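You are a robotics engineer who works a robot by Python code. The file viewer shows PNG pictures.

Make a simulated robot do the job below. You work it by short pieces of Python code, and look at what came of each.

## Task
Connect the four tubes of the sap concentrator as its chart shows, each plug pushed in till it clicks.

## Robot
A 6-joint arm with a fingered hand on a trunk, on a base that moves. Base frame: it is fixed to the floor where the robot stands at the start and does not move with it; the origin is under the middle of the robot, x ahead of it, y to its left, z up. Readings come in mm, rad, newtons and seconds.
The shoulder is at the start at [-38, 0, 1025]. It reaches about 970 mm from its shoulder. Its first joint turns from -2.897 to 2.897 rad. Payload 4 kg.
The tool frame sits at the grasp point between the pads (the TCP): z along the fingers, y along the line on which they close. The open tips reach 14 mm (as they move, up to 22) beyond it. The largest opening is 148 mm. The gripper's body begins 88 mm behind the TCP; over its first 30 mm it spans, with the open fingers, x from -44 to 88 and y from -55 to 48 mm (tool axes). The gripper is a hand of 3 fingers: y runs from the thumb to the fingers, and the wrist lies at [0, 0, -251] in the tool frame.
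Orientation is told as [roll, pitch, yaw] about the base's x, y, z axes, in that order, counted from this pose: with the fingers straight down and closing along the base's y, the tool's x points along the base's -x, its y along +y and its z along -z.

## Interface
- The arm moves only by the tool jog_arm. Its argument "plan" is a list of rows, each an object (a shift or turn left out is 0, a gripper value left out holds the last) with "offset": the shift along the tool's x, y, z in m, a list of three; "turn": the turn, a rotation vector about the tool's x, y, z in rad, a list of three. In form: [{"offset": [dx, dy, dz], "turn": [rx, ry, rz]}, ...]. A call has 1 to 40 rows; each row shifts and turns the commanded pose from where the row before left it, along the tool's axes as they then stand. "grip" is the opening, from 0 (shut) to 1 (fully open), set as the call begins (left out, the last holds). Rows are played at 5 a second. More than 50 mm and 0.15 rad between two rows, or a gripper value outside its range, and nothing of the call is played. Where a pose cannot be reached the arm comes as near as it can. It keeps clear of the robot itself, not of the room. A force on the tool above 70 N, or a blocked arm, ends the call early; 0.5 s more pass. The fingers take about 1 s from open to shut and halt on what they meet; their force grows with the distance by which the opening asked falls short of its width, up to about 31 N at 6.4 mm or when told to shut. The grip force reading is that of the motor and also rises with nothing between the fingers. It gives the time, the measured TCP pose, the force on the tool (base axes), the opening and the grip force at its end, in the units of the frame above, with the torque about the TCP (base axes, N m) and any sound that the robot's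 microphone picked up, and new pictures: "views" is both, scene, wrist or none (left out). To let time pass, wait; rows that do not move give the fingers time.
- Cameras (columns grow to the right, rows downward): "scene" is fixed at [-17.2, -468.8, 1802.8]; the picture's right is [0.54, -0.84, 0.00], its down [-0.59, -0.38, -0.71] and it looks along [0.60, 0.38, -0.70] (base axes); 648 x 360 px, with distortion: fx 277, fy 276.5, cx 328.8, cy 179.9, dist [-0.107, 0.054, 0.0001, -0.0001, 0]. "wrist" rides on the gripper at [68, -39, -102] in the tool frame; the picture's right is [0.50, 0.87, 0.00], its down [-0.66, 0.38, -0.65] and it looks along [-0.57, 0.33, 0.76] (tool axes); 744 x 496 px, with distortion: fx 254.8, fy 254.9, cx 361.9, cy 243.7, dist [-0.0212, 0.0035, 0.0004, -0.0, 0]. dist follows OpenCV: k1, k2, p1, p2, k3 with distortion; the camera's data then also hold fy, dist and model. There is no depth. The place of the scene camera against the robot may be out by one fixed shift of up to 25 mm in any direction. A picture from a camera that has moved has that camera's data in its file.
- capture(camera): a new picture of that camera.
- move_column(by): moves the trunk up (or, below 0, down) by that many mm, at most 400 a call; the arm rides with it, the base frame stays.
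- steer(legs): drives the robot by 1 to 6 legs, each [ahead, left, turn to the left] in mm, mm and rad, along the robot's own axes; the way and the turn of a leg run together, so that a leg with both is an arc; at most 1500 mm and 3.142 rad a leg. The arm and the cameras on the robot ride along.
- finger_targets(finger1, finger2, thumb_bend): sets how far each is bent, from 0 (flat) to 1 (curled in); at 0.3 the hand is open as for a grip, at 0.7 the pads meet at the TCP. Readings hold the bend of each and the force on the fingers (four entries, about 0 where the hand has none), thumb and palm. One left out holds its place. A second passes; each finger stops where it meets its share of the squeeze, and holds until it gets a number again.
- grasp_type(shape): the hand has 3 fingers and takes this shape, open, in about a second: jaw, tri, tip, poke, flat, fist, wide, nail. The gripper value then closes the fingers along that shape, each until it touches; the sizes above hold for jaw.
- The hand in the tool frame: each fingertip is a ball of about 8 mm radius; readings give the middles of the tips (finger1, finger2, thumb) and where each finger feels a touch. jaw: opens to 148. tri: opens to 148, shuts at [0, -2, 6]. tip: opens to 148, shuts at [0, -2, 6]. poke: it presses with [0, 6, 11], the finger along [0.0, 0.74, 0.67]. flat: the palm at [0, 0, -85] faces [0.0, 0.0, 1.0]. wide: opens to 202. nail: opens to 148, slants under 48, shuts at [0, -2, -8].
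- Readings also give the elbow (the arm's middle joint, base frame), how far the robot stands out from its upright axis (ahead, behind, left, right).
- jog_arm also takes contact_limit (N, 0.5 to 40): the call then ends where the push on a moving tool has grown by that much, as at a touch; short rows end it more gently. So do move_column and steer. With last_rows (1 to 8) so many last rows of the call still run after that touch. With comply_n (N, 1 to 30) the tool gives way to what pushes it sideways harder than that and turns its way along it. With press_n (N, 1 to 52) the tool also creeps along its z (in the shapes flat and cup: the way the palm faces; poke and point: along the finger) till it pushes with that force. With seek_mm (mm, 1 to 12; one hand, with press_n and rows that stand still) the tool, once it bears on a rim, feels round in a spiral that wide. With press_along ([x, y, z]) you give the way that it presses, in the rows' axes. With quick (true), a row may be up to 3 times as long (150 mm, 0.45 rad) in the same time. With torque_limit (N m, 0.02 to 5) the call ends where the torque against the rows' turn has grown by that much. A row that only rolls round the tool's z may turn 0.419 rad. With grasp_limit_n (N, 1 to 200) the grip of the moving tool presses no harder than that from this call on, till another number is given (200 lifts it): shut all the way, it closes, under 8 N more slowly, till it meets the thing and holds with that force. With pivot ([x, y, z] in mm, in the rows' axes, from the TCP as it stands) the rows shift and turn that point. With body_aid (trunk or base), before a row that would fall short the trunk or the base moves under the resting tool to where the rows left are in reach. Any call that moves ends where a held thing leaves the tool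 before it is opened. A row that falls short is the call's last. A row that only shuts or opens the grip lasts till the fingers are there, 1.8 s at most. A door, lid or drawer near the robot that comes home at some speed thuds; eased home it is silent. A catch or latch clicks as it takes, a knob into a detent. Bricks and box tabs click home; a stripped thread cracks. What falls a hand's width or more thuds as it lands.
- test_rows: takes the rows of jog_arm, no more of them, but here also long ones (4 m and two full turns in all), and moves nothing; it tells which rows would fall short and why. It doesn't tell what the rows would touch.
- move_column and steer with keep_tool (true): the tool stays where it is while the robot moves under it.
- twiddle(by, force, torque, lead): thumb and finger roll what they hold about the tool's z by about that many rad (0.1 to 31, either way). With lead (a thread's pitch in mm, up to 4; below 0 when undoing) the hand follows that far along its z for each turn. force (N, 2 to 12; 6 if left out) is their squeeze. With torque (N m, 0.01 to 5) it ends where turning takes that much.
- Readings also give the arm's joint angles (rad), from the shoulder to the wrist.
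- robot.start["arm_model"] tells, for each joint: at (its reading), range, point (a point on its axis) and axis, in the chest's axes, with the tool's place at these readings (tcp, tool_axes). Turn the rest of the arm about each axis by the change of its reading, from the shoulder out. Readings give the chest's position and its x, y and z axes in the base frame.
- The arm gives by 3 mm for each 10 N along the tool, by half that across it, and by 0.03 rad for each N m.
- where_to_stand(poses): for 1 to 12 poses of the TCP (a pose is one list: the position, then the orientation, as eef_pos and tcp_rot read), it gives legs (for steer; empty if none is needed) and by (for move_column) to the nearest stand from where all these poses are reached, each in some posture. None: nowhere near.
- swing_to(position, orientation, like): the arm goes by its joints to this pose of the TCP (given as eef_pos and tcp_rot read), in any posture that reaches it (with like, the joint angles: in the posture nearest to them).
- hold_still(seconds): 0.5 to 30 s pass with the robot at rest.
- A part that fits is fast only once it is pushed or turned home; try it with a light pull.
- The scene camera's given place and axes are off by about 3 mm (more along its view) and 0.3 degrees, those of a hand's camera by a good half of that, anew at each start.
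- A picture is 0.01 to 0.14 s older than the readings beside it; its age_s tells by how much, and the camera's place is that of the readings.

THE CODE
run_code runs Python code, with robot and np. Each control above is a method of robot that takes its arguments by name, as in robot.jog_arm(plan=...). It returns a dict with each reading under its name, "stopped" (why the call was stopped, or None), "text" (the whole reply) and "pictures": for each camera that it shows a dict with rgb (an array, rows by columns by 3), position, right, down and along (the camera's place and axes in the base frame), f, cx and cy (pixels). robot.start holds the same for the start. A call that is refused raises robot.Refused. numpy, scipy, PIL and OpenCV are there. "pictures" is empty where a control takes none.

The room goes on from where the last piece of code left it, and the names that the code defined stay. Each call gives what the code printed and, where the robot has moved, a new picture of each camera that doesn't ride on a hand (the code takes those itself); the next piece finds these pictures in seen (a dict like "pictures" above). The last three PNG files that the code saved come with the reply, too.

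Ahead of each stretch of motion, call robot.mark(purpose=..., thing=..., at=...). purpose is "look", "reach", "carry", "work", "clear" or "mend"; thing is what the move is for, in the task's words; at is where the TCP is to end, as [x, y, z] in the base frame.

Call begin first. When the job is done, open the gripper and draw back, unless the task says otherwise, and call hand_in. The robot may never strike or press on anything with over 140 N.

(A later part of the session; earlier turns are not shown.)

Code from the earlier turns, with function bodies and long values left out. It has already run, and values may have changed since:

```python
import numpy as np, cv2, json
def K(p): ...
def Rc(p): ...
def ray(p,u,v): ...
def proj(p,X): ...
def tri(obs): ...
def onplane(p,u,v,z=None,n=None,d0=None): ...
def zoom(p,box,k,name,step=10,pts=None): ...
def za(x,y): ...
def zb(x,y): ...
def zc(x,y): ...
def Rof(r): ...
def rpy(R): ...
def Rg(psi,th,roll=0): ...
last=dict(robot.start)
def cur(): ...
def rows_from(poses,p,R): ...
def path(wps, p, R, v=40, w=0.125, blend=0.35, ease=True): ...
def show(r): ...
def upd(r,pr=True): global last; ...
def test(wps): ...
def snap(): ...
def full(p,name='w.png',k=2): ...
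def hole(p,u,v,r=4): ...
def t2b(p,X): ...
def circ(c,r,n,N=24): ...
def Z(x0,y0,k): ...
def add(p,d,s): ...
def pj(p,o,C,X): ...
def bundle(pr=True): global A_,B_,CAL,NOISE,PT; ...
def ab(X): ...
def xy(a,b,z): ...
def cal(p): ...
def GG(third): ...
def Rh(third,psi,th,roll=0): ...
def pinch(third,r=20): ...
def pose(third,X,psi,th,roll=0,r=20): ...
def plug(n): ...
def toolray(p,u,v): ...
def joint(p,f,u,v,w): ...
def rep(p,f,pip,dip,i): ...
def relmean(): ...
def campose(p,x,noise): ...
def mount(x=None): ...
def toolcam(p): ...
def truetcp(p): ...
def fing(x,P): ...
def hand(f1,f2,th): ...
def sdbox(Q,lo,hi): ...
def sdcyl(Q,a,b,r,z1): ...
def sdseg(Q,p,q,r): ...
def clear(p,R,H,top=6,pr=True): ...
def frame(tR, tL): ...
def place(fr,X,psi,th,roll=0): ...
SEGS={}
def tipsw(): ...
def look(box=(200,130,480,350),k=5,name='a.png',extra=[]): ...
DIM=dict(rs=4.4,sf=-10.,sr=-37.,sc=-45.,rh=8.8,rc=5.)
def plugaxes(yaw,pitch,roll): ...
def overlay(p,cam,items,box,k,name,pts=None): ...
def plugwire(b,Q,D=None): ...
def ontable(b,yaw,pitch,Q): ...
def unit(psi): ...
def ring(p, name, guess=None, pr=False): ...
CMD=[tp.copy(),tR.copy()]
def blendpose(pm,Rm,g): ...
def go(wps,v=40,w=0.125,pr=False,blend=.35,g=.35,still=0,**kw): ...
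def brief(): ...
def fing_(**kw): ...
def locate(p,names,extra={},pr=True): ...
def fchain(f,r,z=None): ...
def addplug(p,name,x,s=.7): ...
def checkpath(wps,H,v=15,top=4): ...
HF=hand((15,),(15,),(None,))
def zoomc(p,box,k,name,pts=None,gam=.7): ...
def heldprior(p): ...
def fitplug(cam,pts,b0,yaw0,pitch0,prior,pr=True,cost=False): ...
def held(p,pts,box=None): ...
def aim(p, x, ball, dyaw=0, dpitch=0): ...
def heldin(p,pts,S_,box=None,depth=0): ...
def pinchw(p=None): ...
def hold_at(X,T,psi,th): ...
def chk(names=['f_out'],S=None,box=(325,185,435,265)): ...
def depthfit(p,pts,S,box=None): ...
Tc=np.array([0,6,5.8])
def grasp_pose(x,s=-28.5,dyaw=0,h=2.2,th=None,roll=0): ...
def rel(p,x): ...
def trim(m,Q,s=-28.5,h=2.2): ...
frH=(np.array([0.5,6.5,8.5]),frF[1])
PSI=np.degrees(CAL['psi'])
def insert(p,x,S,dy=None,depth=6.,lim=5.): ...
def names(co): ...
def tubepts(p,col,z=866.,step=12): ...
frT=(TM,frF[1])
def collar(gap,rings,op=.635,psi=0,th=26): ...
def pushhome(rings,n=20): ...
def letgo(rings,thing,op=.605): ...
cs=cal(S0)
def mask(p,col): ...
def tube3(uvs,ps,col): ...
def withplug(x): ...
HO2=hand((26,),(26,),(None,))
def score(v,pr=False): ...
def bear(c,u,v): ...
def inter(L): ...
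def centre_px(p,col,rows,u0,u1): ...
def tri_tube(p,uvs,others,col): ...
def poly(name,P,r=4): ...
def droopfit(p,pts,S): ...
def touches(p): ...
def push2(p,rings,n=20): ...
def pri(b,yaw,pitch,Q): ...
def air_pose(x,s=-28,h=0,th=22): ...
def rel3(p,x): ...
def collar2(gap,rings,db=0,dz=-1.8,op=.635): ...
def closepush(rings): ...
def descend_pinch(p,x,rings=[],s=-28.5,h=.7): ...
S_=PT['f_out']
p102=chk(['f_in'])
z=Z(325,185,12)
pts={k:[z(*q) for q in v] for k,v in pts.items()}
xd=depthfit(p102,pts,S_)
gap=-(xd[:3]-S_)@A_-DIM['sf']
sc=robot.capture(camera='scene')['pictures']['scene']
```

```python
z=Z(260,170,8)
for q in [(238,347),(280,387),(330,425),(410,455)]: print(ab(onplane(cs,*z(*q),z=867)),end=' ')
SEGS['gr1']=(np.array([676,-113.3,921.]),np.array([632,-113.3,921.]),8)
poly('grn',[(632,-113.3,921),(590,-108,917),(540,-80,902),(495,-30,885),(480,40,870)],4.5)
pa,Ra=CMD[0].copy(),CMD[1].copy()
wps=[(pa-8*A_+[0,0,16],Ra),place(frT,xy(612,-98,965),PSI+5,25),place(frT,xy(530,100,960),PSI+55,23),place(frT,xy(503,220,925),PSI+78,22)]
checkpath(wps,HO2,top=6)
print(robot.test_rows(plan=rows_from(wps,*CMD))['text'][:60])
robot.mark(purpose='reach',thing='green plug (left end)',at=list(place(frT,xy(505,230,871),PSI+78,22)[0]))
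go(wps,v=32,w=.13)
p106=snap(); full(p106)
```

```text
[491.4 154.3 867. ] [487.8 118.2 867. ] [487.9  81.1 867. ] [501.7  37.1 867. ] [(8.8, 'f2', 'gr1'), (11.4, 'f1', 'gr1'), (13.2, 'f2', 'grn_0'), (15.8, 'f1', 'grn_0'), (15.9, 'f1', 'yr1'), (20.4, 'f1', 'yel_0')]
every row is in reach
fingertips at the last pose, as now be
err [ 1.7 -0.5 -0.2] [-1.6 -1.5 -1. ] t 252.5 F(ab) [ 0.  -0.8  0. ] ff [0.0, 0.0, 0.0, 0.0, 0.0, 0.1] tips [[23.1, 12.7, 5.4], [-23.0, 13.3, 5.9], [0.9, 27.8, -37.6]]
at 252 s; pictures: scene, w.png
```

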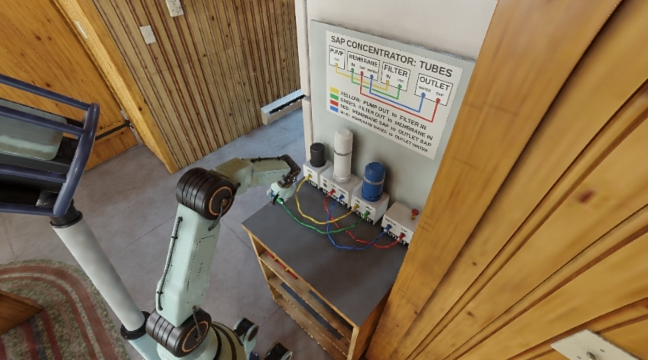

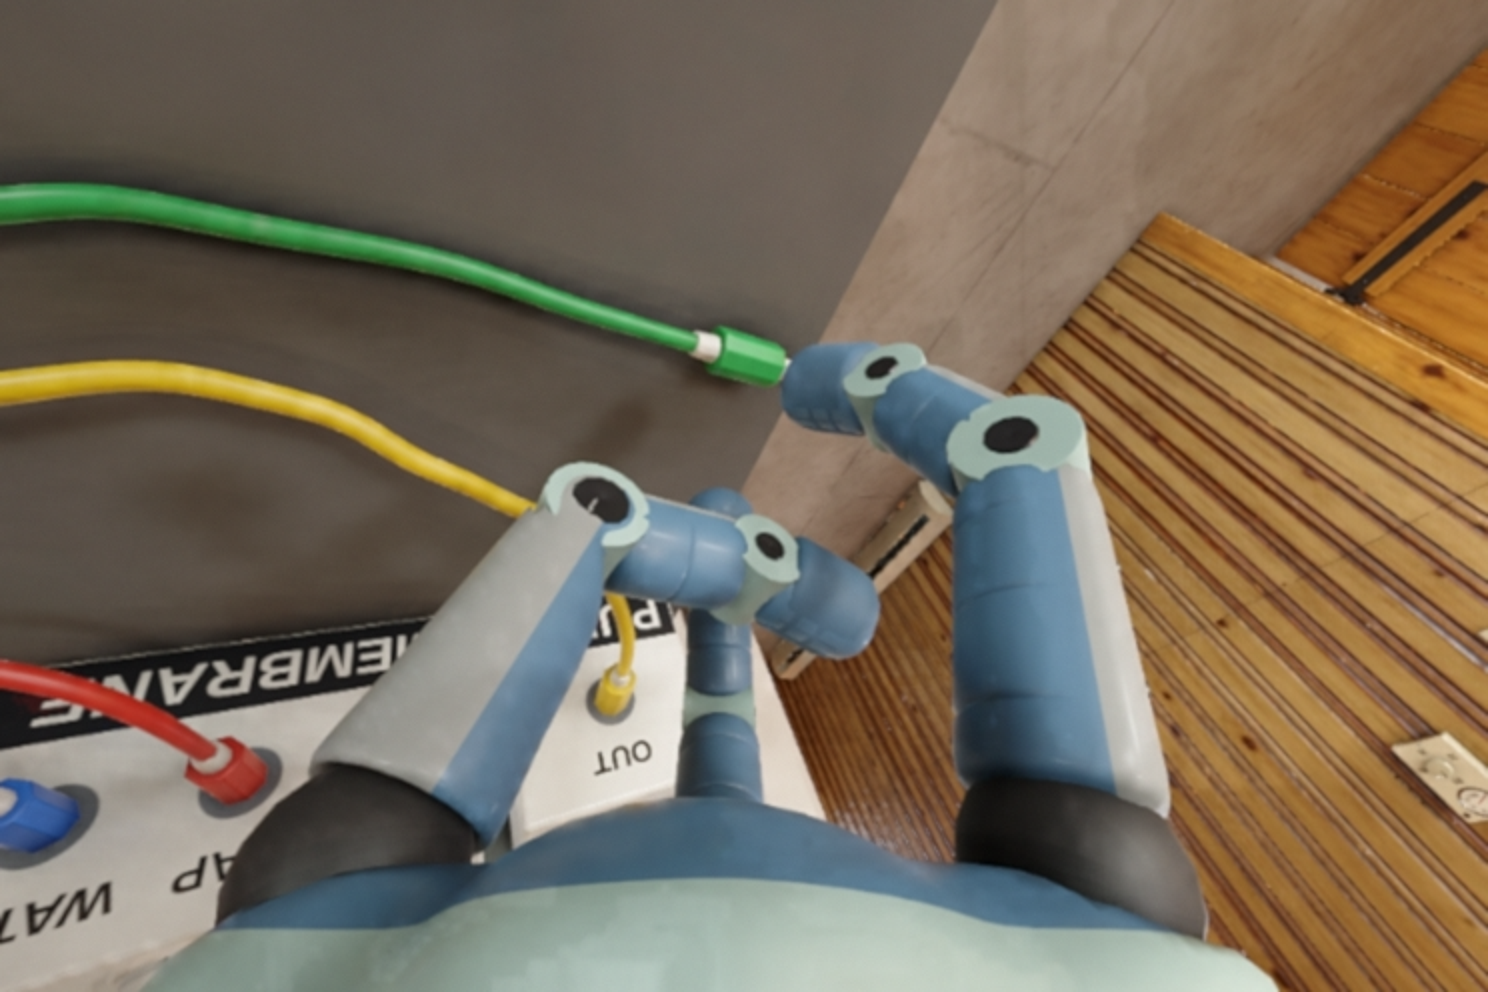

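```python
import inspect
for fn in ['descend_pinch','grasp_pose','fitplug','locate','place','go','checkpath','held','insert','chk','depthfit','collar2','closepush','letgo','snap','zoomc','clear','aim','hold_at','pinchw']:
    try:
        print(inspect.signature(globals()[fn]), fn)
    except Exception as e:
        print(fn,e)
zoomc(p106,(325,145,415,210),12,'a.png')
from PIL import Image
Image.fromarray(p106['rgb']).save('b.png')
```

```text
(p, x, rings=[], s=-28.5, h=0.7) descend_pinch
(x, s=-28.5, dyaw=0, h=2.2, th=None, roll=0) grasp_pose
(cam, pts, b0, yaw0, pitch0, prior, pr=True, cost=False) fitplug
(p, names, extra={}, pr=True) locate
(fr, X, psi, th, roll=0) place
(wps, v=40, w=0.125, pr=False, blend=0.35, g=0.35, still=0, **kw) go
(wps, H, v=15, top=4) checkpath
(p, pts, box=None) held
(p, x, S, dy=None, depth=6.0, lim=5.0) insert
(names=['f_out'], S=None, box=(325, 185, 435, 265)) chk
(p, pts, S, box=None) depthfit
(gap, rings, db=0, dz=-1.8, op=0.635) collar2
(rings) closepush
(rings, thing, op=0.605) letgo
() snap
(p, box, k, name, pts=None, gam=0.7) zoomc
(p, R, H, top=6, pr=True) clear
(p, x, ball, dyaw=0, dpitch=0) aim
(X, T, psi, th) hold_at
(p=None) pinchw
at 252 s; pictures: a.png, b.png
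```

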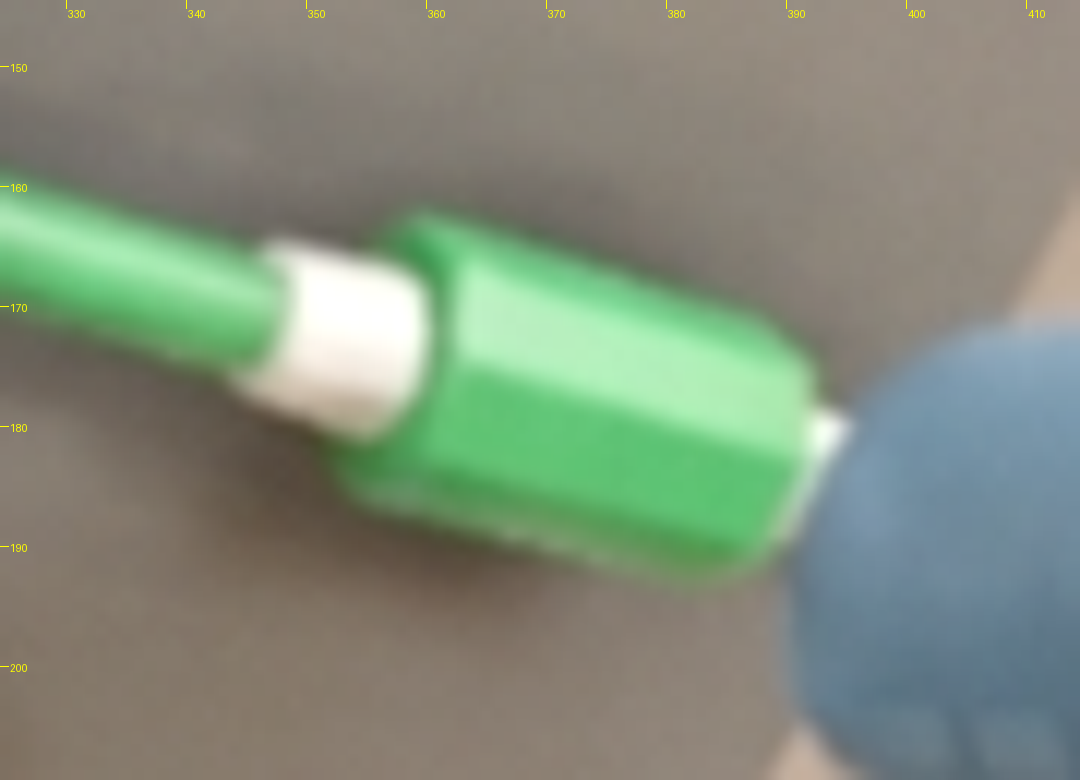

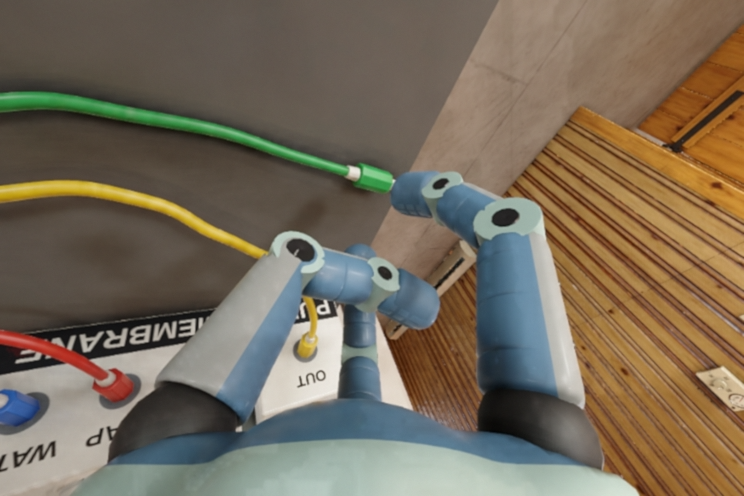

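```python
p=p106
locate(p,['pump','m_sap'])
z=Z(325,145,12)
pts=dict(body=[z(500,226),z(620,265),z(740,309),z(420,520),z(540,550),z(660,578)],
 col=[z(300,242),z(370,256),z(270,412),z(330,435)],
 colfront=[z(429,330),z(421,385)],colrear=[z(293,310),z(280,350)],bodyfront=[z(813,440),z(790,510)])
x=fitplug(cal(p),pts,xy(520,262,869.4),PSI+78,0,ontable)
print(ab(x[:3]),x[3]-PSI)
overlay(p,cal(p),[(x[:3],plugaxes(x[3],x[4],0))],(325,145,425,215),11,'b.png')
gp=grasp_pose(x,s=-28,h=1.1)
print(ab(gp[0]),ab(CMD[0]))
clear(gp[0],gp[1],HO2)
print({k:(v if not hasattr(v,'shape') else v.shape) for k,v in list(SEGS.items())[:0]} if isinstance(SEGS,dict) else len(SEGS))
```

```text
loc [-0.1  0.2 -0.5] [0.7 0.6 0.1] res [ 0.1  0.3 -0.  -0.4]
fit [548.5 173.6 869.7  70.   -0.7] res [ 0.7  0.7  0.4  0.6  0.6  0.5 -0.2  0.2 -0.   0.3  0.4  0.6 -0.2 -0.3 -0.2 -0.3] prior [ 0.7 -1.4] sd [0.3 0.3 0.3 0.5 0.5]
[512.6 261.1 869.7] 79.43625521210983
[505.8 224.5 873.3] [500.2 205.5 925.7]
[(0.9, 'f1', 'table'), (0.9, 'f2', 'table'), (27.4, 'th', 'table'), (27.5, 'f2', 'yel_6'), (27.6, 'f2', 'yel_7'), (32.4, 'th', 'yel_5')]
{}
at 252 s; pictures: b.png
```

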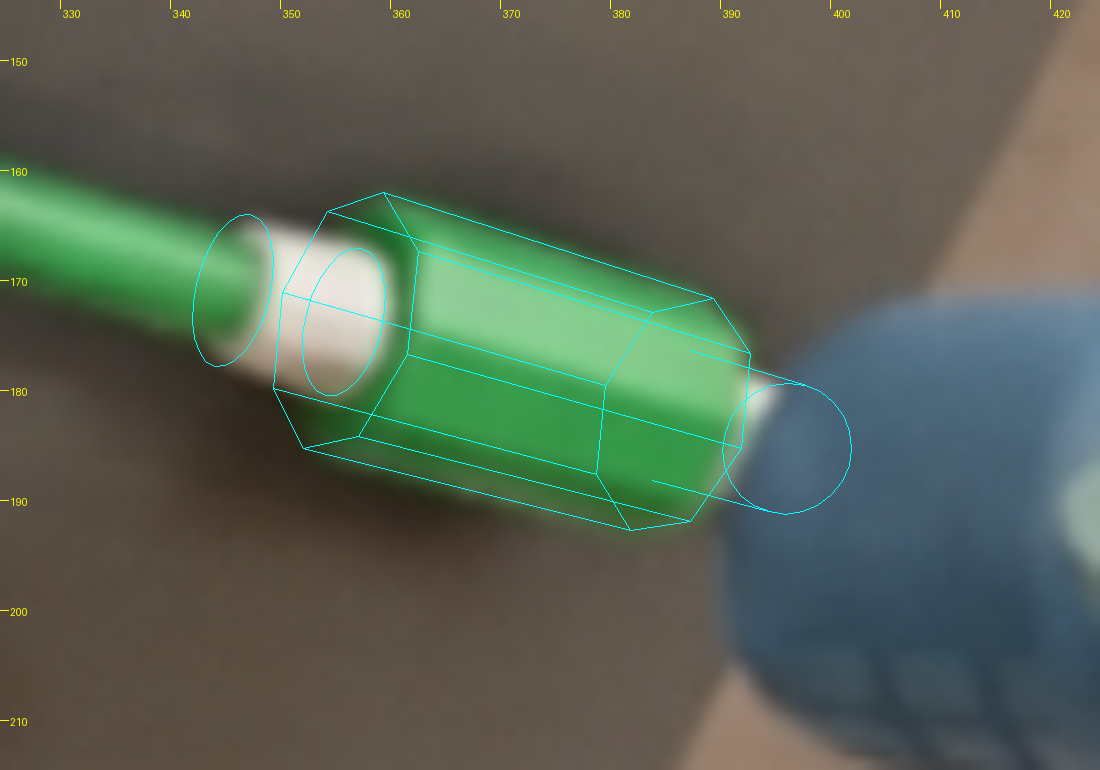

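```python
xg=x.copy()
robot.mark(purpose='reach',thing='green plug (left end)',at=list(gp[0]))
go([(gp[0]+[0,0,22],gp[1])],v=14,g=0)
p=snap(); p107=p
zoomc(p,(310,140,420,230),11,'a.png')
Image.fromarray(p['rgb']).save('b.png')
rel(p,xg)
```

```text
err [-1.3  0.6  0.2] [-1.5  1.6 -1. ] t 253.8 F(ab) [ 0.4  0.3 -0.4] ff [0.0, 0.1, 0.0, 0.0, 0.0, 0.0] tips [[23.1, 12.7, 5.4], [-23.0, 13.3, 5.9], [0.9, 27.8, -37.6]]
open [[-23.0, 24.0, 25.5], [-22.4, -22.1, 25.2]]
pinch in plug frame [-27.7   1.   23. ] hand-cmd [-0.9  0.5  0.2]
at 254 s; pictures: scene, a.png, b.png
```

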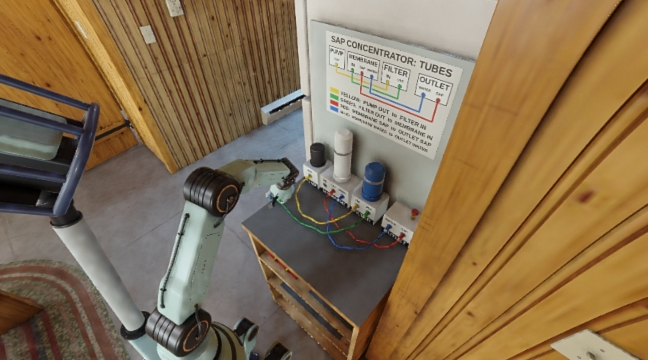

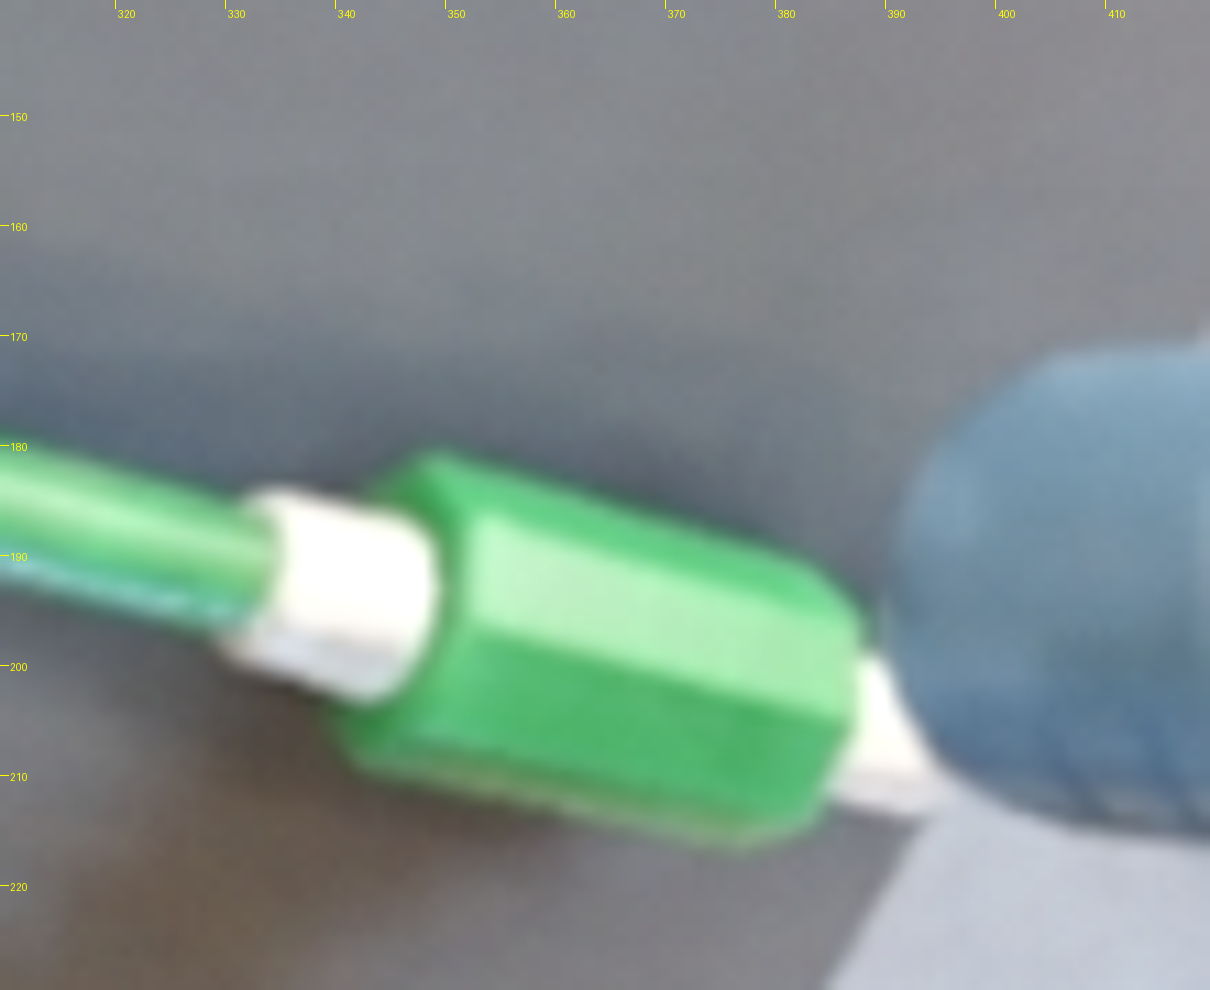

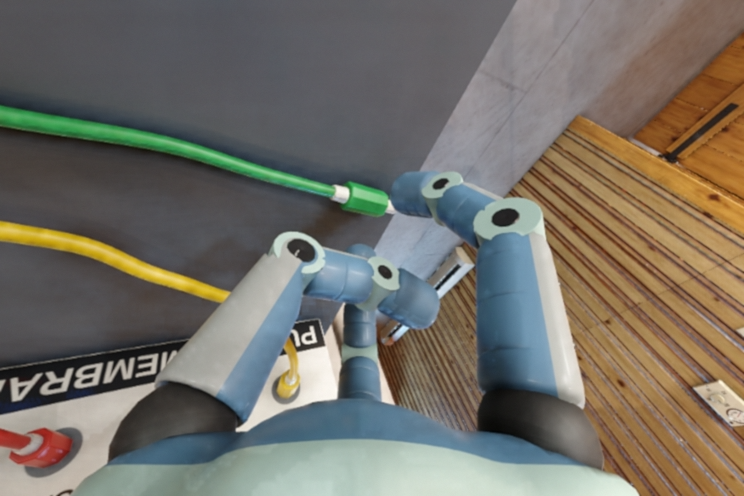

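```python
try: locate(p,['pump','m_sap'])
except Exception as e: print(e)
z=Z(310,140,11)
pts=dict(body=[z(520,474),z(660,517),z(780,556),z(420,782),z(560,813),z(700,845)],
 col=[z(300,490),z(380,508),z(260,671),z(340,697)],
 colfront=[z(439,585),z(425,650)],colrear=[z(283,555),z(268,605)],bodyfront=[z(859,700),z(834,770)],stem=[z(850,802),z(900,813)])
x=fitplug(cal(p),pts,xg[:3],xg[3],0,ontable)
print(ab(x[:3]),x[3]-PSI)
overlay(p,cal(p),[(x[:3],plugaxes(x[3],x[4],0))],(310,160,420,240),11,'b.png')
rel(p,x)
```

```text
loc [ 0.7  0.5 -0.6] [1.  0.4 0.7] res [-0.5  0.5  0.3 -0.3]
fit [548.6 173.7 869.5  69.6  -0.8] res [ 0.5  0.4  0.2  0.4  0.5  0.6 -0.2  0.  -0.2  0.1  0.6  0.6 -0.1 -0.3 -0.3 -0.5 -0.2 -0.2] prior [ 0.2 -1.5] sd [0.3 0.3 0.3 0.4 0.5]
[512.7 261.2 869.5] 79.06848948962475
open [[-22.7, 23.4, 25.1], [-21.7, -22.6, 24.8]]
pinch in plug frame [-27.2   0.3  22.6] hand-cmd [-0.3  1.1 -0.4]
at 254 s; pictures: b.png
```

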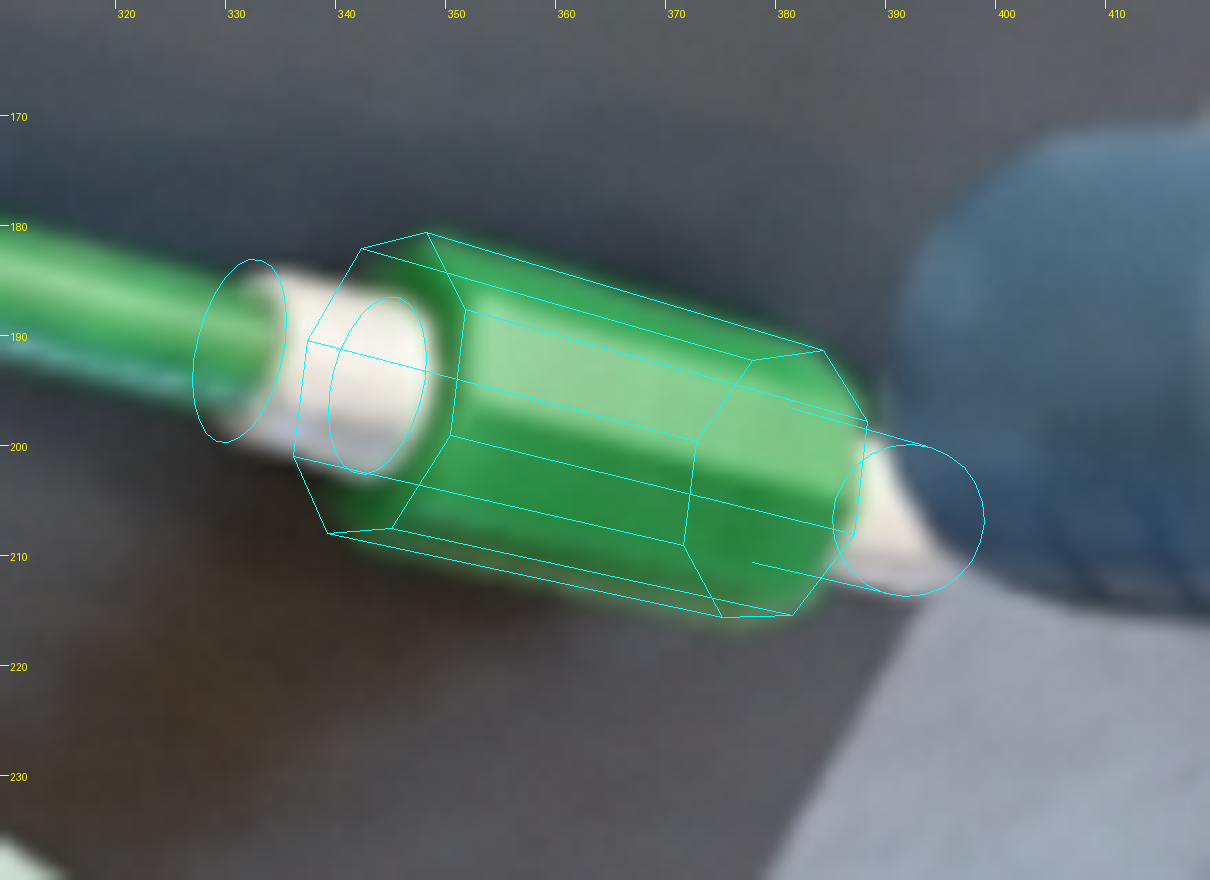

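```python
xg=x.copy()
q=descend_pinch(p,xg,rings=[],s=-27.5,h=1.1); p108=q
print(last['finger forces'],last['touch'],last['fingertips'])
Image.fromarray(q['rgb']).save('a.png')
```

```text
open [[-22.7, 23.4, 25.1], [-21.7, -22.6, 24.8]]
pinch in plug frame [-27.2   0.3  22.6] hand-cmd [-0.3  1.1 -0.4]
err [0.3 0.3 0.3] [-1.5  1.6 -2. ] t 255.3 F(ab) [-0.3  0.5 -0.4] ff [0.0, 0.0, 0.0, 0.0, 0.1, 0.1] tips [[23.1, 12.7, 5.4], [-23.0, 13.3, 5.9], [0.9, 27.8, -37.6]]
open [[-23.0, 22.1, 3.7], [-22.0, -24.0, 3.4]]
pinch in plug frame [-27.5  -1.    1.1] hand-cmd [ 0.7  0.9 -0.4]
t 256.5 F(ab) [0.1 0.3 1.3] ff [11.9, 11.4, 0.0, 0.0, 0.0, 0.0] tips [[12.9, 3.3, 7.8], [-12.3, 3.7, 6.7], [0.9, 27.8, -37.6]]
   >> touch: [[9.0, 2.7, 8.2], [-6.6, 2.6, 6.3], -]
   bend [0.67, 0.67, 1.0]
open [[-31.2, 12.1, 0.6], [-31.1, -13.1, 1.8]]
pinch in plug frame [-27.9  -0.8   3.9] hand-cmd [0.4 0.5 2.3]
[11.9, 11.4, 0.0, 0.0, 0.0, 0.0] [[9.0, 2.7, 8.2], [-6.6, 2.6, 6.3], None] [[12.9, 3.3, 7.8], [-12.3, 3.7, 6.7], [0.9, 27.8, -37.6]]
at 256 s; pictures: scene, b.png, a.png
```

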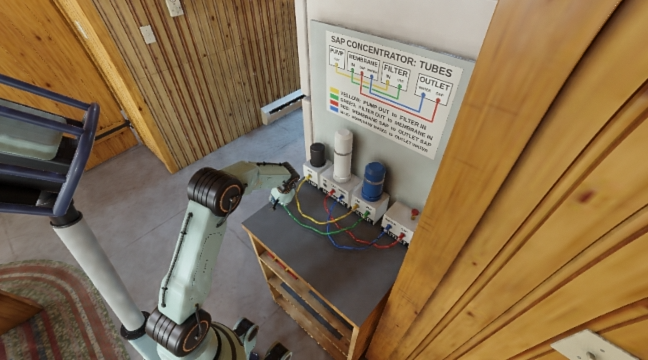

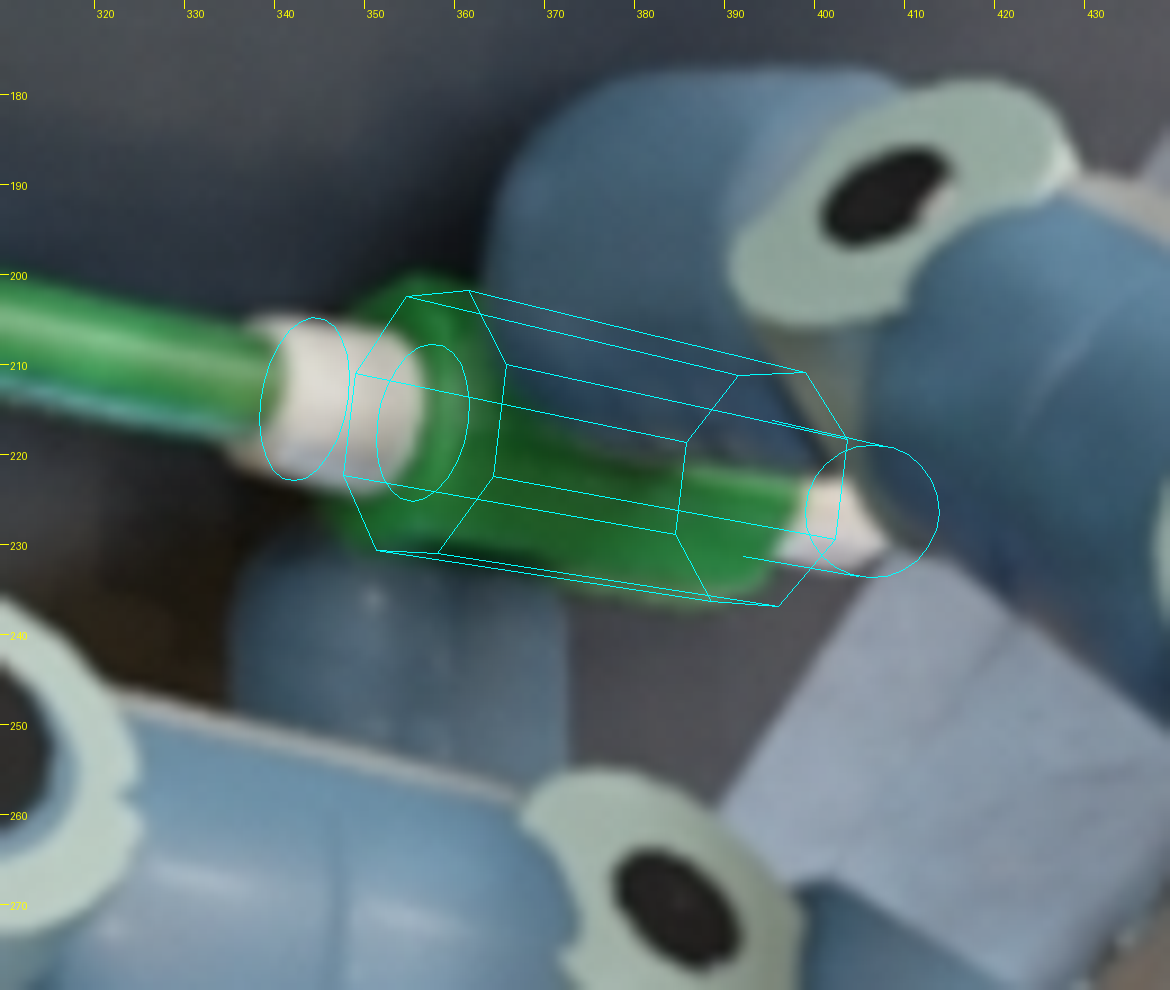

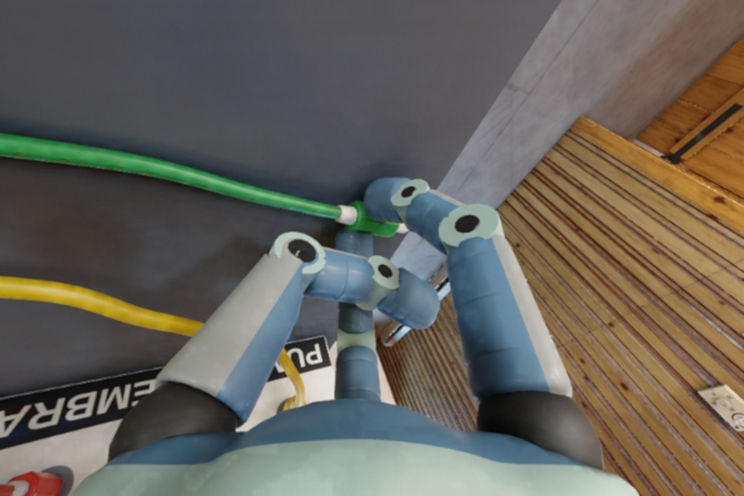

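```python
S_=PT['m_in']
print(frH, ab(S_))
print(ab(CMD[0]+CMD[1]@frH[0]), ab(pinchw(p108)[0]))
wps=[place(frH,xy(508,228,893),PSI+77,22),
     place(frH,xy(518,210,925),PSI+66,22),
     place(frH,xy(545,175,942),PSI+46,22),
     place(frH,xy(580,140,941),PSI+22,22),
     place(frH,xy(608,122,930),PSI+5,22),
     place(frH,S_-45*A_+[0,0,2],PSI,22)]
for w in wps: print(ab(w[0]+w[1]@np.array([0,3.5,7.2])))
checkpath(wps,HF)
print(robot.test_rows(plan=rows_from(wps,*CMD))['text'][:600])
print({k:(ab(v[0]) if False else np.round(v[0]),np.round(v[1])) for k,v in SEGS.items() if k.startswith('yel')})
```

```text
(array([0.5, 6.5, 8.5]), array([[-0.,  1.,  0.],
       [ 1.,  0.,  0.],
       [ 0.,  0., -1.]])) [676.6 119.5 920.8]
[507.3 233.3 868.4] [507.3 230.7 869.4]
[507.8 224.7 893.1]
[517.1 206.8 925.1]
[543.1 172.3 942.1]
[577.2 138.3 941.1]
[604.8 121.2 930.1]
[628.4 119.  922.9]
[(9.5, 'f2', 'rl1'), (13.7, 'f1', 'table'), (13.7, 'f2', 'table'), (13.8, 'f2', 'red_0')]
every row is in reach
fingertips at the last pose, as now bent (base frame): [[642.0, 27.0, 924.0], [637.0, 2.0, 924.0], [645.0, 13.0, 974.0]]
{'yel_0': (array([632., -57., 921.]), array([590., -48., 915.])), 'yel_1': (array([590., -48., 915.]), array([545., -18., 904.])), 'yel_2': (array([545., -18., 904.]), array([520.,  14., 896.])), 'yel_3': (array([520.,  14., 896.]), array([513.,  80., 893.])), 'yel_4': (array([513.,  80., 893.]), array([523., 130., 897.])), 'yel_5': (array([523., 130., 897.]), array([548., 168., 905.])), 'yel_6': (array([548., 168., 905.]), array([582., 195., 911.])), 'yel_7': (array([582., 195., 911.]), array([632., 209., 921.]))}
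at 256 s; pictures: scene
```

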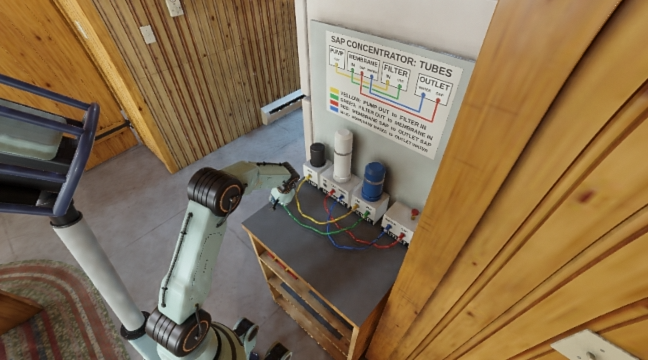

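```python
robot.mark(purpose='carry',thing='green plug (left end) to MEMBRANE IN',at=list(wps[-1][0]))
go(wps[:2],v=14,w=.08,g=0)
p=snap(); p109=p
zoomc(p,(310,170,440,280),9,'a.png'); Image.fromarray(p['rgb']).save('b.png')
print(last['finger forces'],last['touch'],last['fingertips'])
```

```text
err [-0.4  0.5 -0.7] [ 2.2 -0.3 -0.5] t 258.2 F(ab) [ 0.  -0.3  0.2] ff [9.5, 9.5, 0.1, 0.0, 0.0, 0.0] tips [[11.4, 9.2, 8.5], [-13.4, 8.3, 8.1], [0.9, 27.8, -37.6]]
   >> touch: [[7.5, 9.4, 9.1], [-7.7, 9.6, 8.5], -]
[9.5, 9.5, 0.1, 0.0, 0.0, 0.0] [[7.5, 9.4, 9.1], [-7.7, 9.6, 8.5], None] [[11.4, 9.2, 8.5], [-13.4, 8.3, 8.1], [0.9, 27.8, -37.6]]
at 258 s; pictures: scene, a.png, b.png
```

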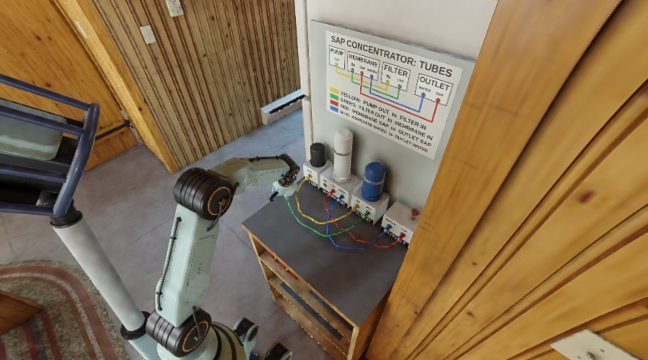

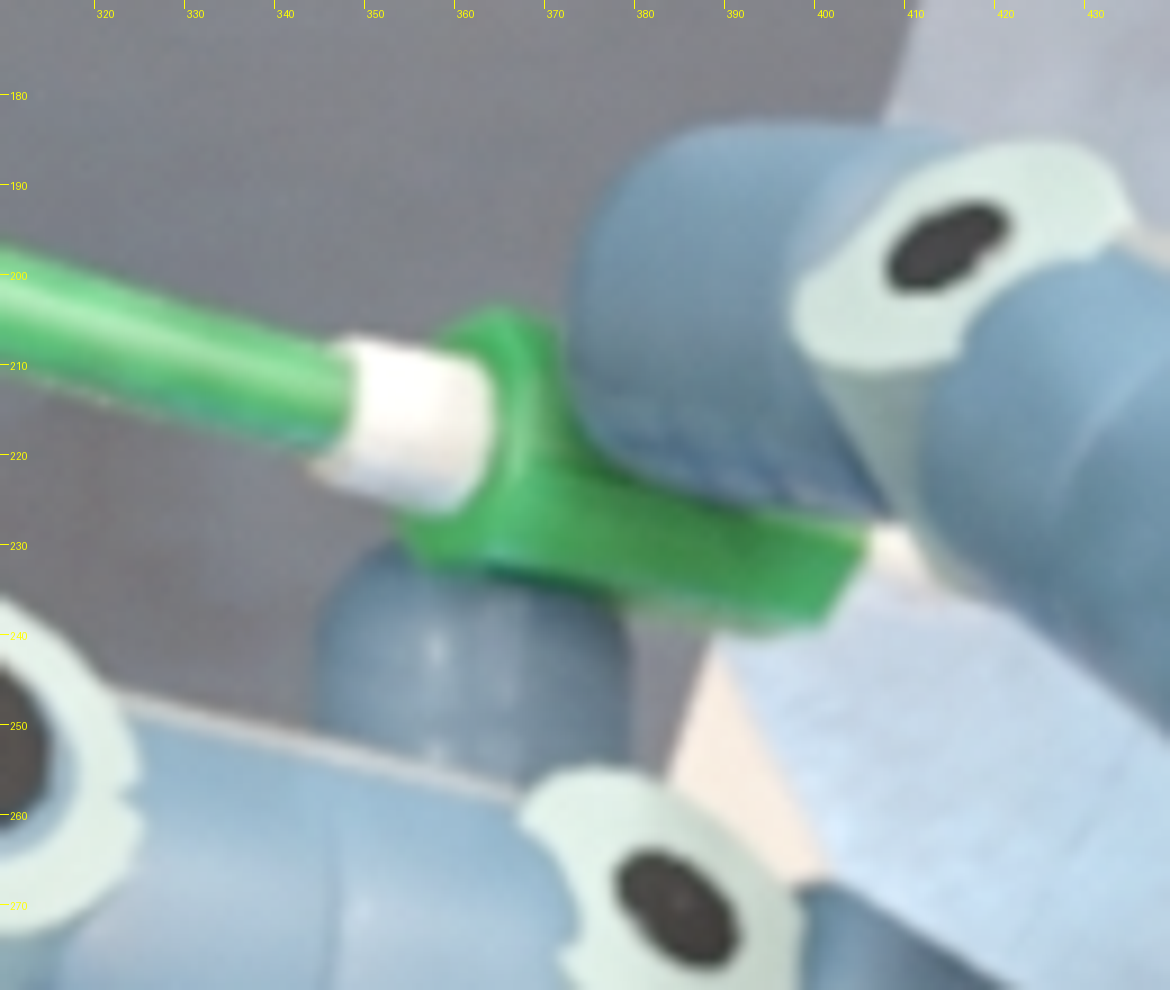

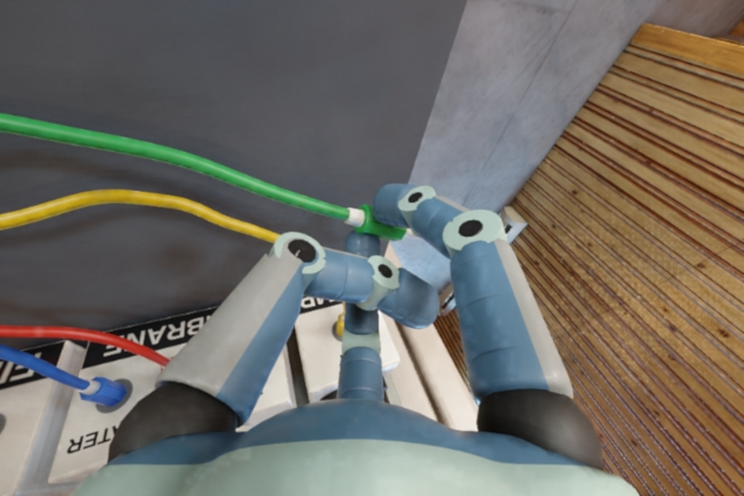

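```python
go(wps[2:],v=15,w=.09,g=0)
p=snap(); p110=p
zoomc(p,(325,185,435,265),12,'a.png',pts=proj(cal(p),[S_])); Image.fromarray(p['rgb']).save('b.png')
print(last['finger forces'],last['touch'],last['fingertips'])
print({k:proj(cal(p),[PT[k]]) for k in PT})
```

```text
err [ 0.2 -1.1 -0.5] [-2.1 -0.7 -4.6] t 261.5 F(ab) [ 0.4 -1.  -1. ] ff [9.5, 9.6, 0.0, 0.1, 0.0, 0.0] tips [[11.4, 9.2, 8.5], [-13.4, 8.3, 8.1], [0.9, 27.8, -37.6]]
   >> touch: [[6.8, 9.2, 9.4], [-8.3, 9.0, 9.4], -]
[9.5, 9.6, 0.0, 0.1, 0.0, 0.0] [[6.8, 9.2, 9.4], [-8.3, 9.0, 9.4], None] [[11.4, 9.2, 8.5], [-13.4, 8.3, 8.1], [0.9, 27.8, -37.6]]
{'b2_ball': array([[157. , 392.2]]), 'b2_col': array([[177. , 380.9]]), 'bL_ball': array([[ 445.7, -228.5]]), 'bL_col': array([[372.3, -50.7]]), 'bR_ball': array([[201.3, 377.5]]), 'bR_col': array([[205.3, 367. ]]), 'corner': array([[870.3, 746.8]]), 'corner2': array([[-130.3,  455.1]]), 'f_in': array([[316.2, 345.6]]), 'f_lab_l': array([[321. , 306.5]]), 'f_lab_r': array([[285.1, 352.1]]), 'f_out': array([[297.4, 365.7]]), 'f_tr': array([[294.9, 416.8]]), 'gL_ball': array([[2053.6, 1590.1]]), 'gL_col': array([[22219.6, 13148.2]]), 'gR_ball': array([[-85.4, 436.3]]), 'gR_col': array([[-112.2,  427.3]]), 'm_br': array([[322.6, 272.1]]), 'm_in': array([[425.5, 228. ]]), 'm_lab_r': array([[329.3, 295.6]]), 'm_sap': array([[382.6, 274.2]]), 'm_wat': array([[351.2, 308. ]]), 'o_bl': array([[274. , 341.8]]), 'o_lab_l': array([[276.2, 362.7]]), 'o_lab_r': array([[253.6, 391.5]]), 'o_sap': array([[260.7, 404.9]]), 'o_tr': array([[258.3, 443.2]]), 'o_wat': array([[272. , 392.9]]), 'pump': array([[554.5,  88.4]]), 'rL_ball': array([[469.3, -12.9]]), 'rL_col': array([[416.3,  75.6]]), 'rR_ball': array([[232.5, 377.2]]), 'rR_col': array([[237.6, 367.9]]), 'yL_ball': array([[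 -278.7, -2484.7]]), 'yL_col': array([[ 101. , -324.1]]), 'yR_ball': array([[119. , 391.5]]), 'yR_col': array([[118.5, 380.5]])}
at 262 s; pictures: scene, a.png, b.png
```

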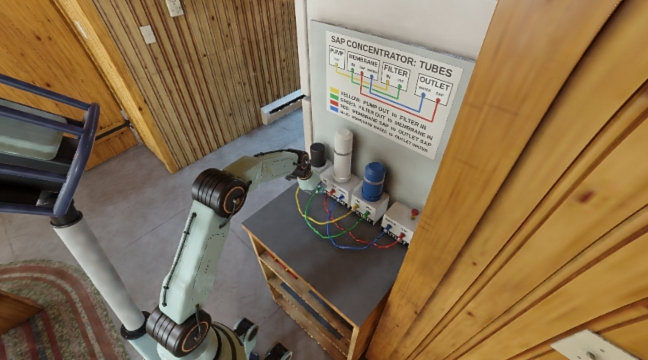

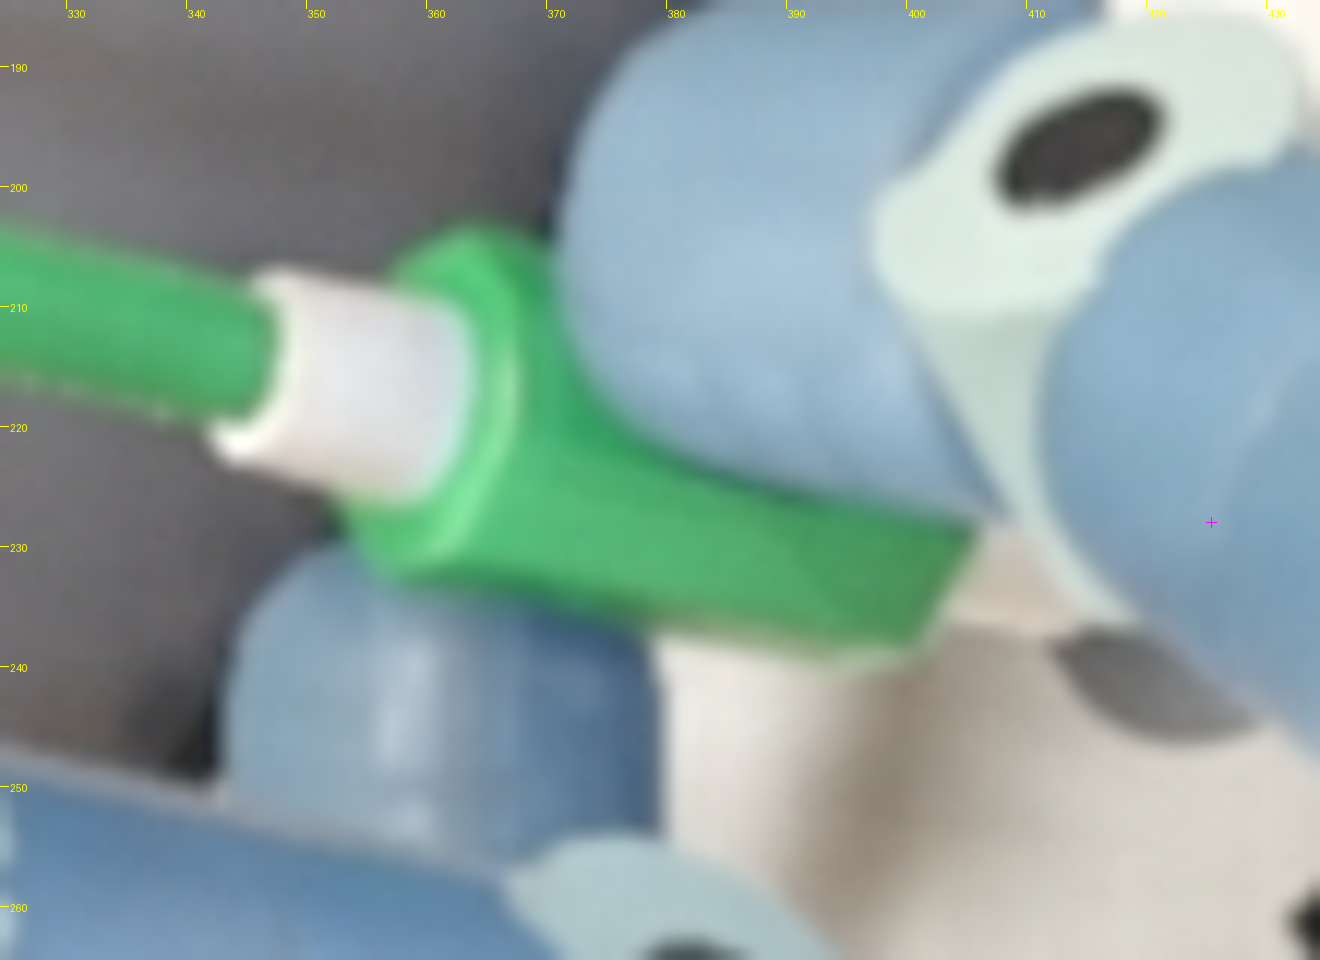

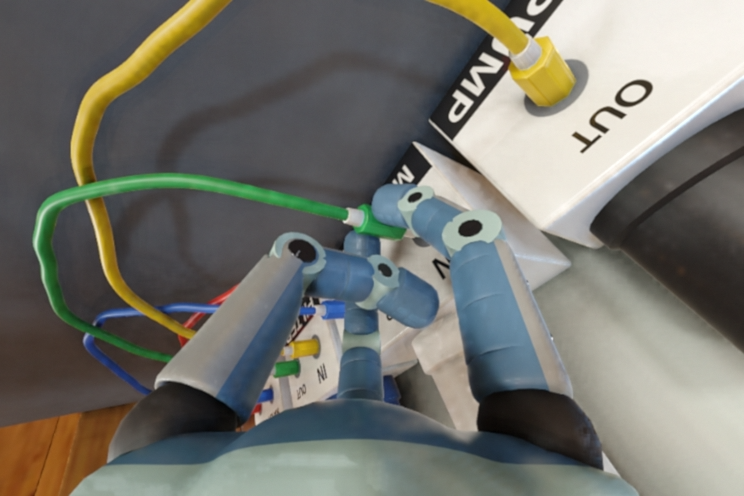

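```python
locate(p,['pump'])
z=Z(325,185,12)
pts=dict(body=[z(500,228),z(520,598),z(700,640),z(820,656)],
 col=[z(300,270),z(400,288),z(270,468),z(360,496)],
 colfront=[z(474,380),z(458,445)],colrear=[z(282,345),z(268,395)],bodyfront=[z(968,555),z(937,615)],stem=[z(980,628),z(1030,635)])
xh=held(p,pts,(325,185,435,265))
print('ball-socket',ab(xh[:3]-S_))
```

```text
loc [0.2 0.2 0.3] [ 0.1 -0.3  0.1] res [0.1 0. ]
fit [673.5   8.3 924.4  -7.1   6.2] res [ 0.3 -0.1  0.1 -0.3 -0.5 -0.2 -0.4 -0.   0.6  0.6 -0.4 -0.5 -0.1 -0.1  0.2  0. ] prior [-0.8  1.3  0.4] sd [0.5 0.4 0.4 0.7 0.8]
ball [663.  118.5 924.4] yaw vs panel 2.3 pitch 6.2 tips in plug frame [[-27.6, 12.0, 2.4], [-29.7, -12.8, 2.8]]
ball-socket [-13.6  -0.9   3.6]
at 262 s; pictures: b.png
```

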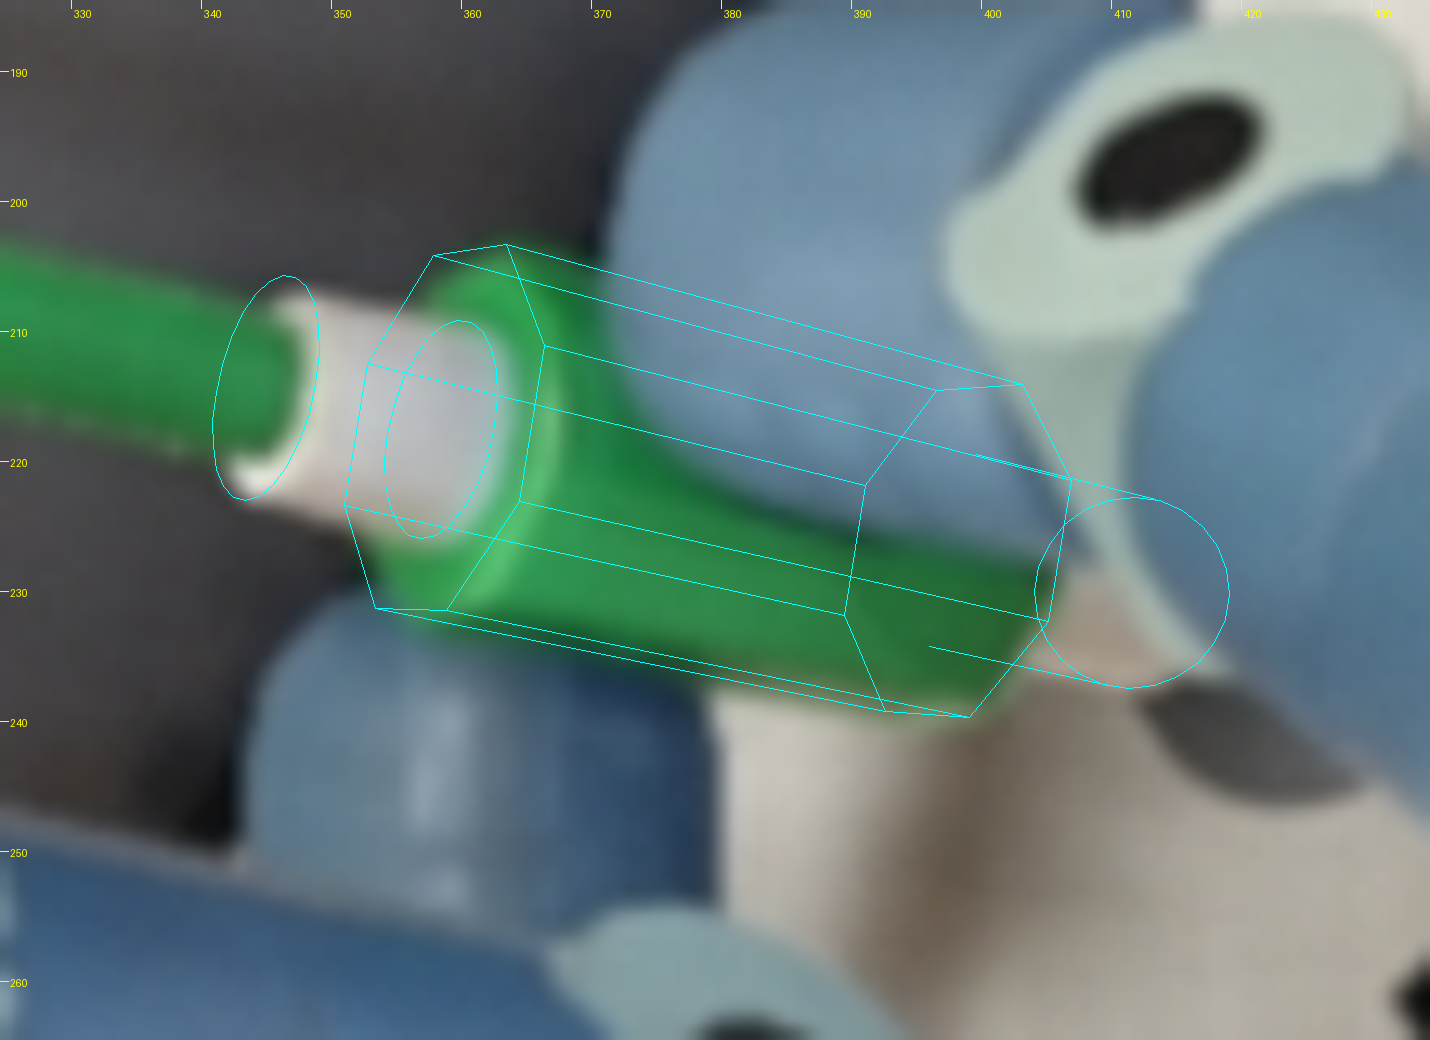

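```python
print(DIM)
t=np.linspace(0,2*np.pi,48)
C=cal(p)
for nm,fnm,box in (('m_in','a.png',(395,200,455,255)),('pump','b.png',(510,50,600,125))):
    pts_=np.vstack([proj(C,[PT[nm]+r*(np.cos(u)*B_+np.sin(u)*np.array([0,0,1.])) for u in t]) for r in (13,)])
    zoomc(p,box,14,fnm,pts=pts_)
w=aim(p,xh,S_+9*A_,-2.3,-3); clear(w[0],w[1],HF)
wc=hold_at(S_-(3+35)*A_+[0,0,-1.8],Tc,PSI,26); clear(wc[0],wc[1],HO2)
```

```text
{'rs': 4.4, 'sf': -10.5, 'sr': -37.0, 'sc': -45.0, 'rh': 8.0, 'rc': 4.5}
[(5.7, 'f1', 'memb'), (7.5, 'f1', 'pump'), (8.0, 'th', 'memb'), (8.1, 'f2', 'memb'), (9.6, 'f2', 'rl1'), (20.8, 'f2', 'mcyl')]
[(2.1, 'f2', 'rl1'), (11.1, 'f2', 'red_0'), (19.3, 'f2', 'memb'), (20.1, 'f1', 'memb'), (20.6, 'f1', 'pump'), (27.0, 'th', 'memb')]
at 262 s; pictures: a.png, b.png
```

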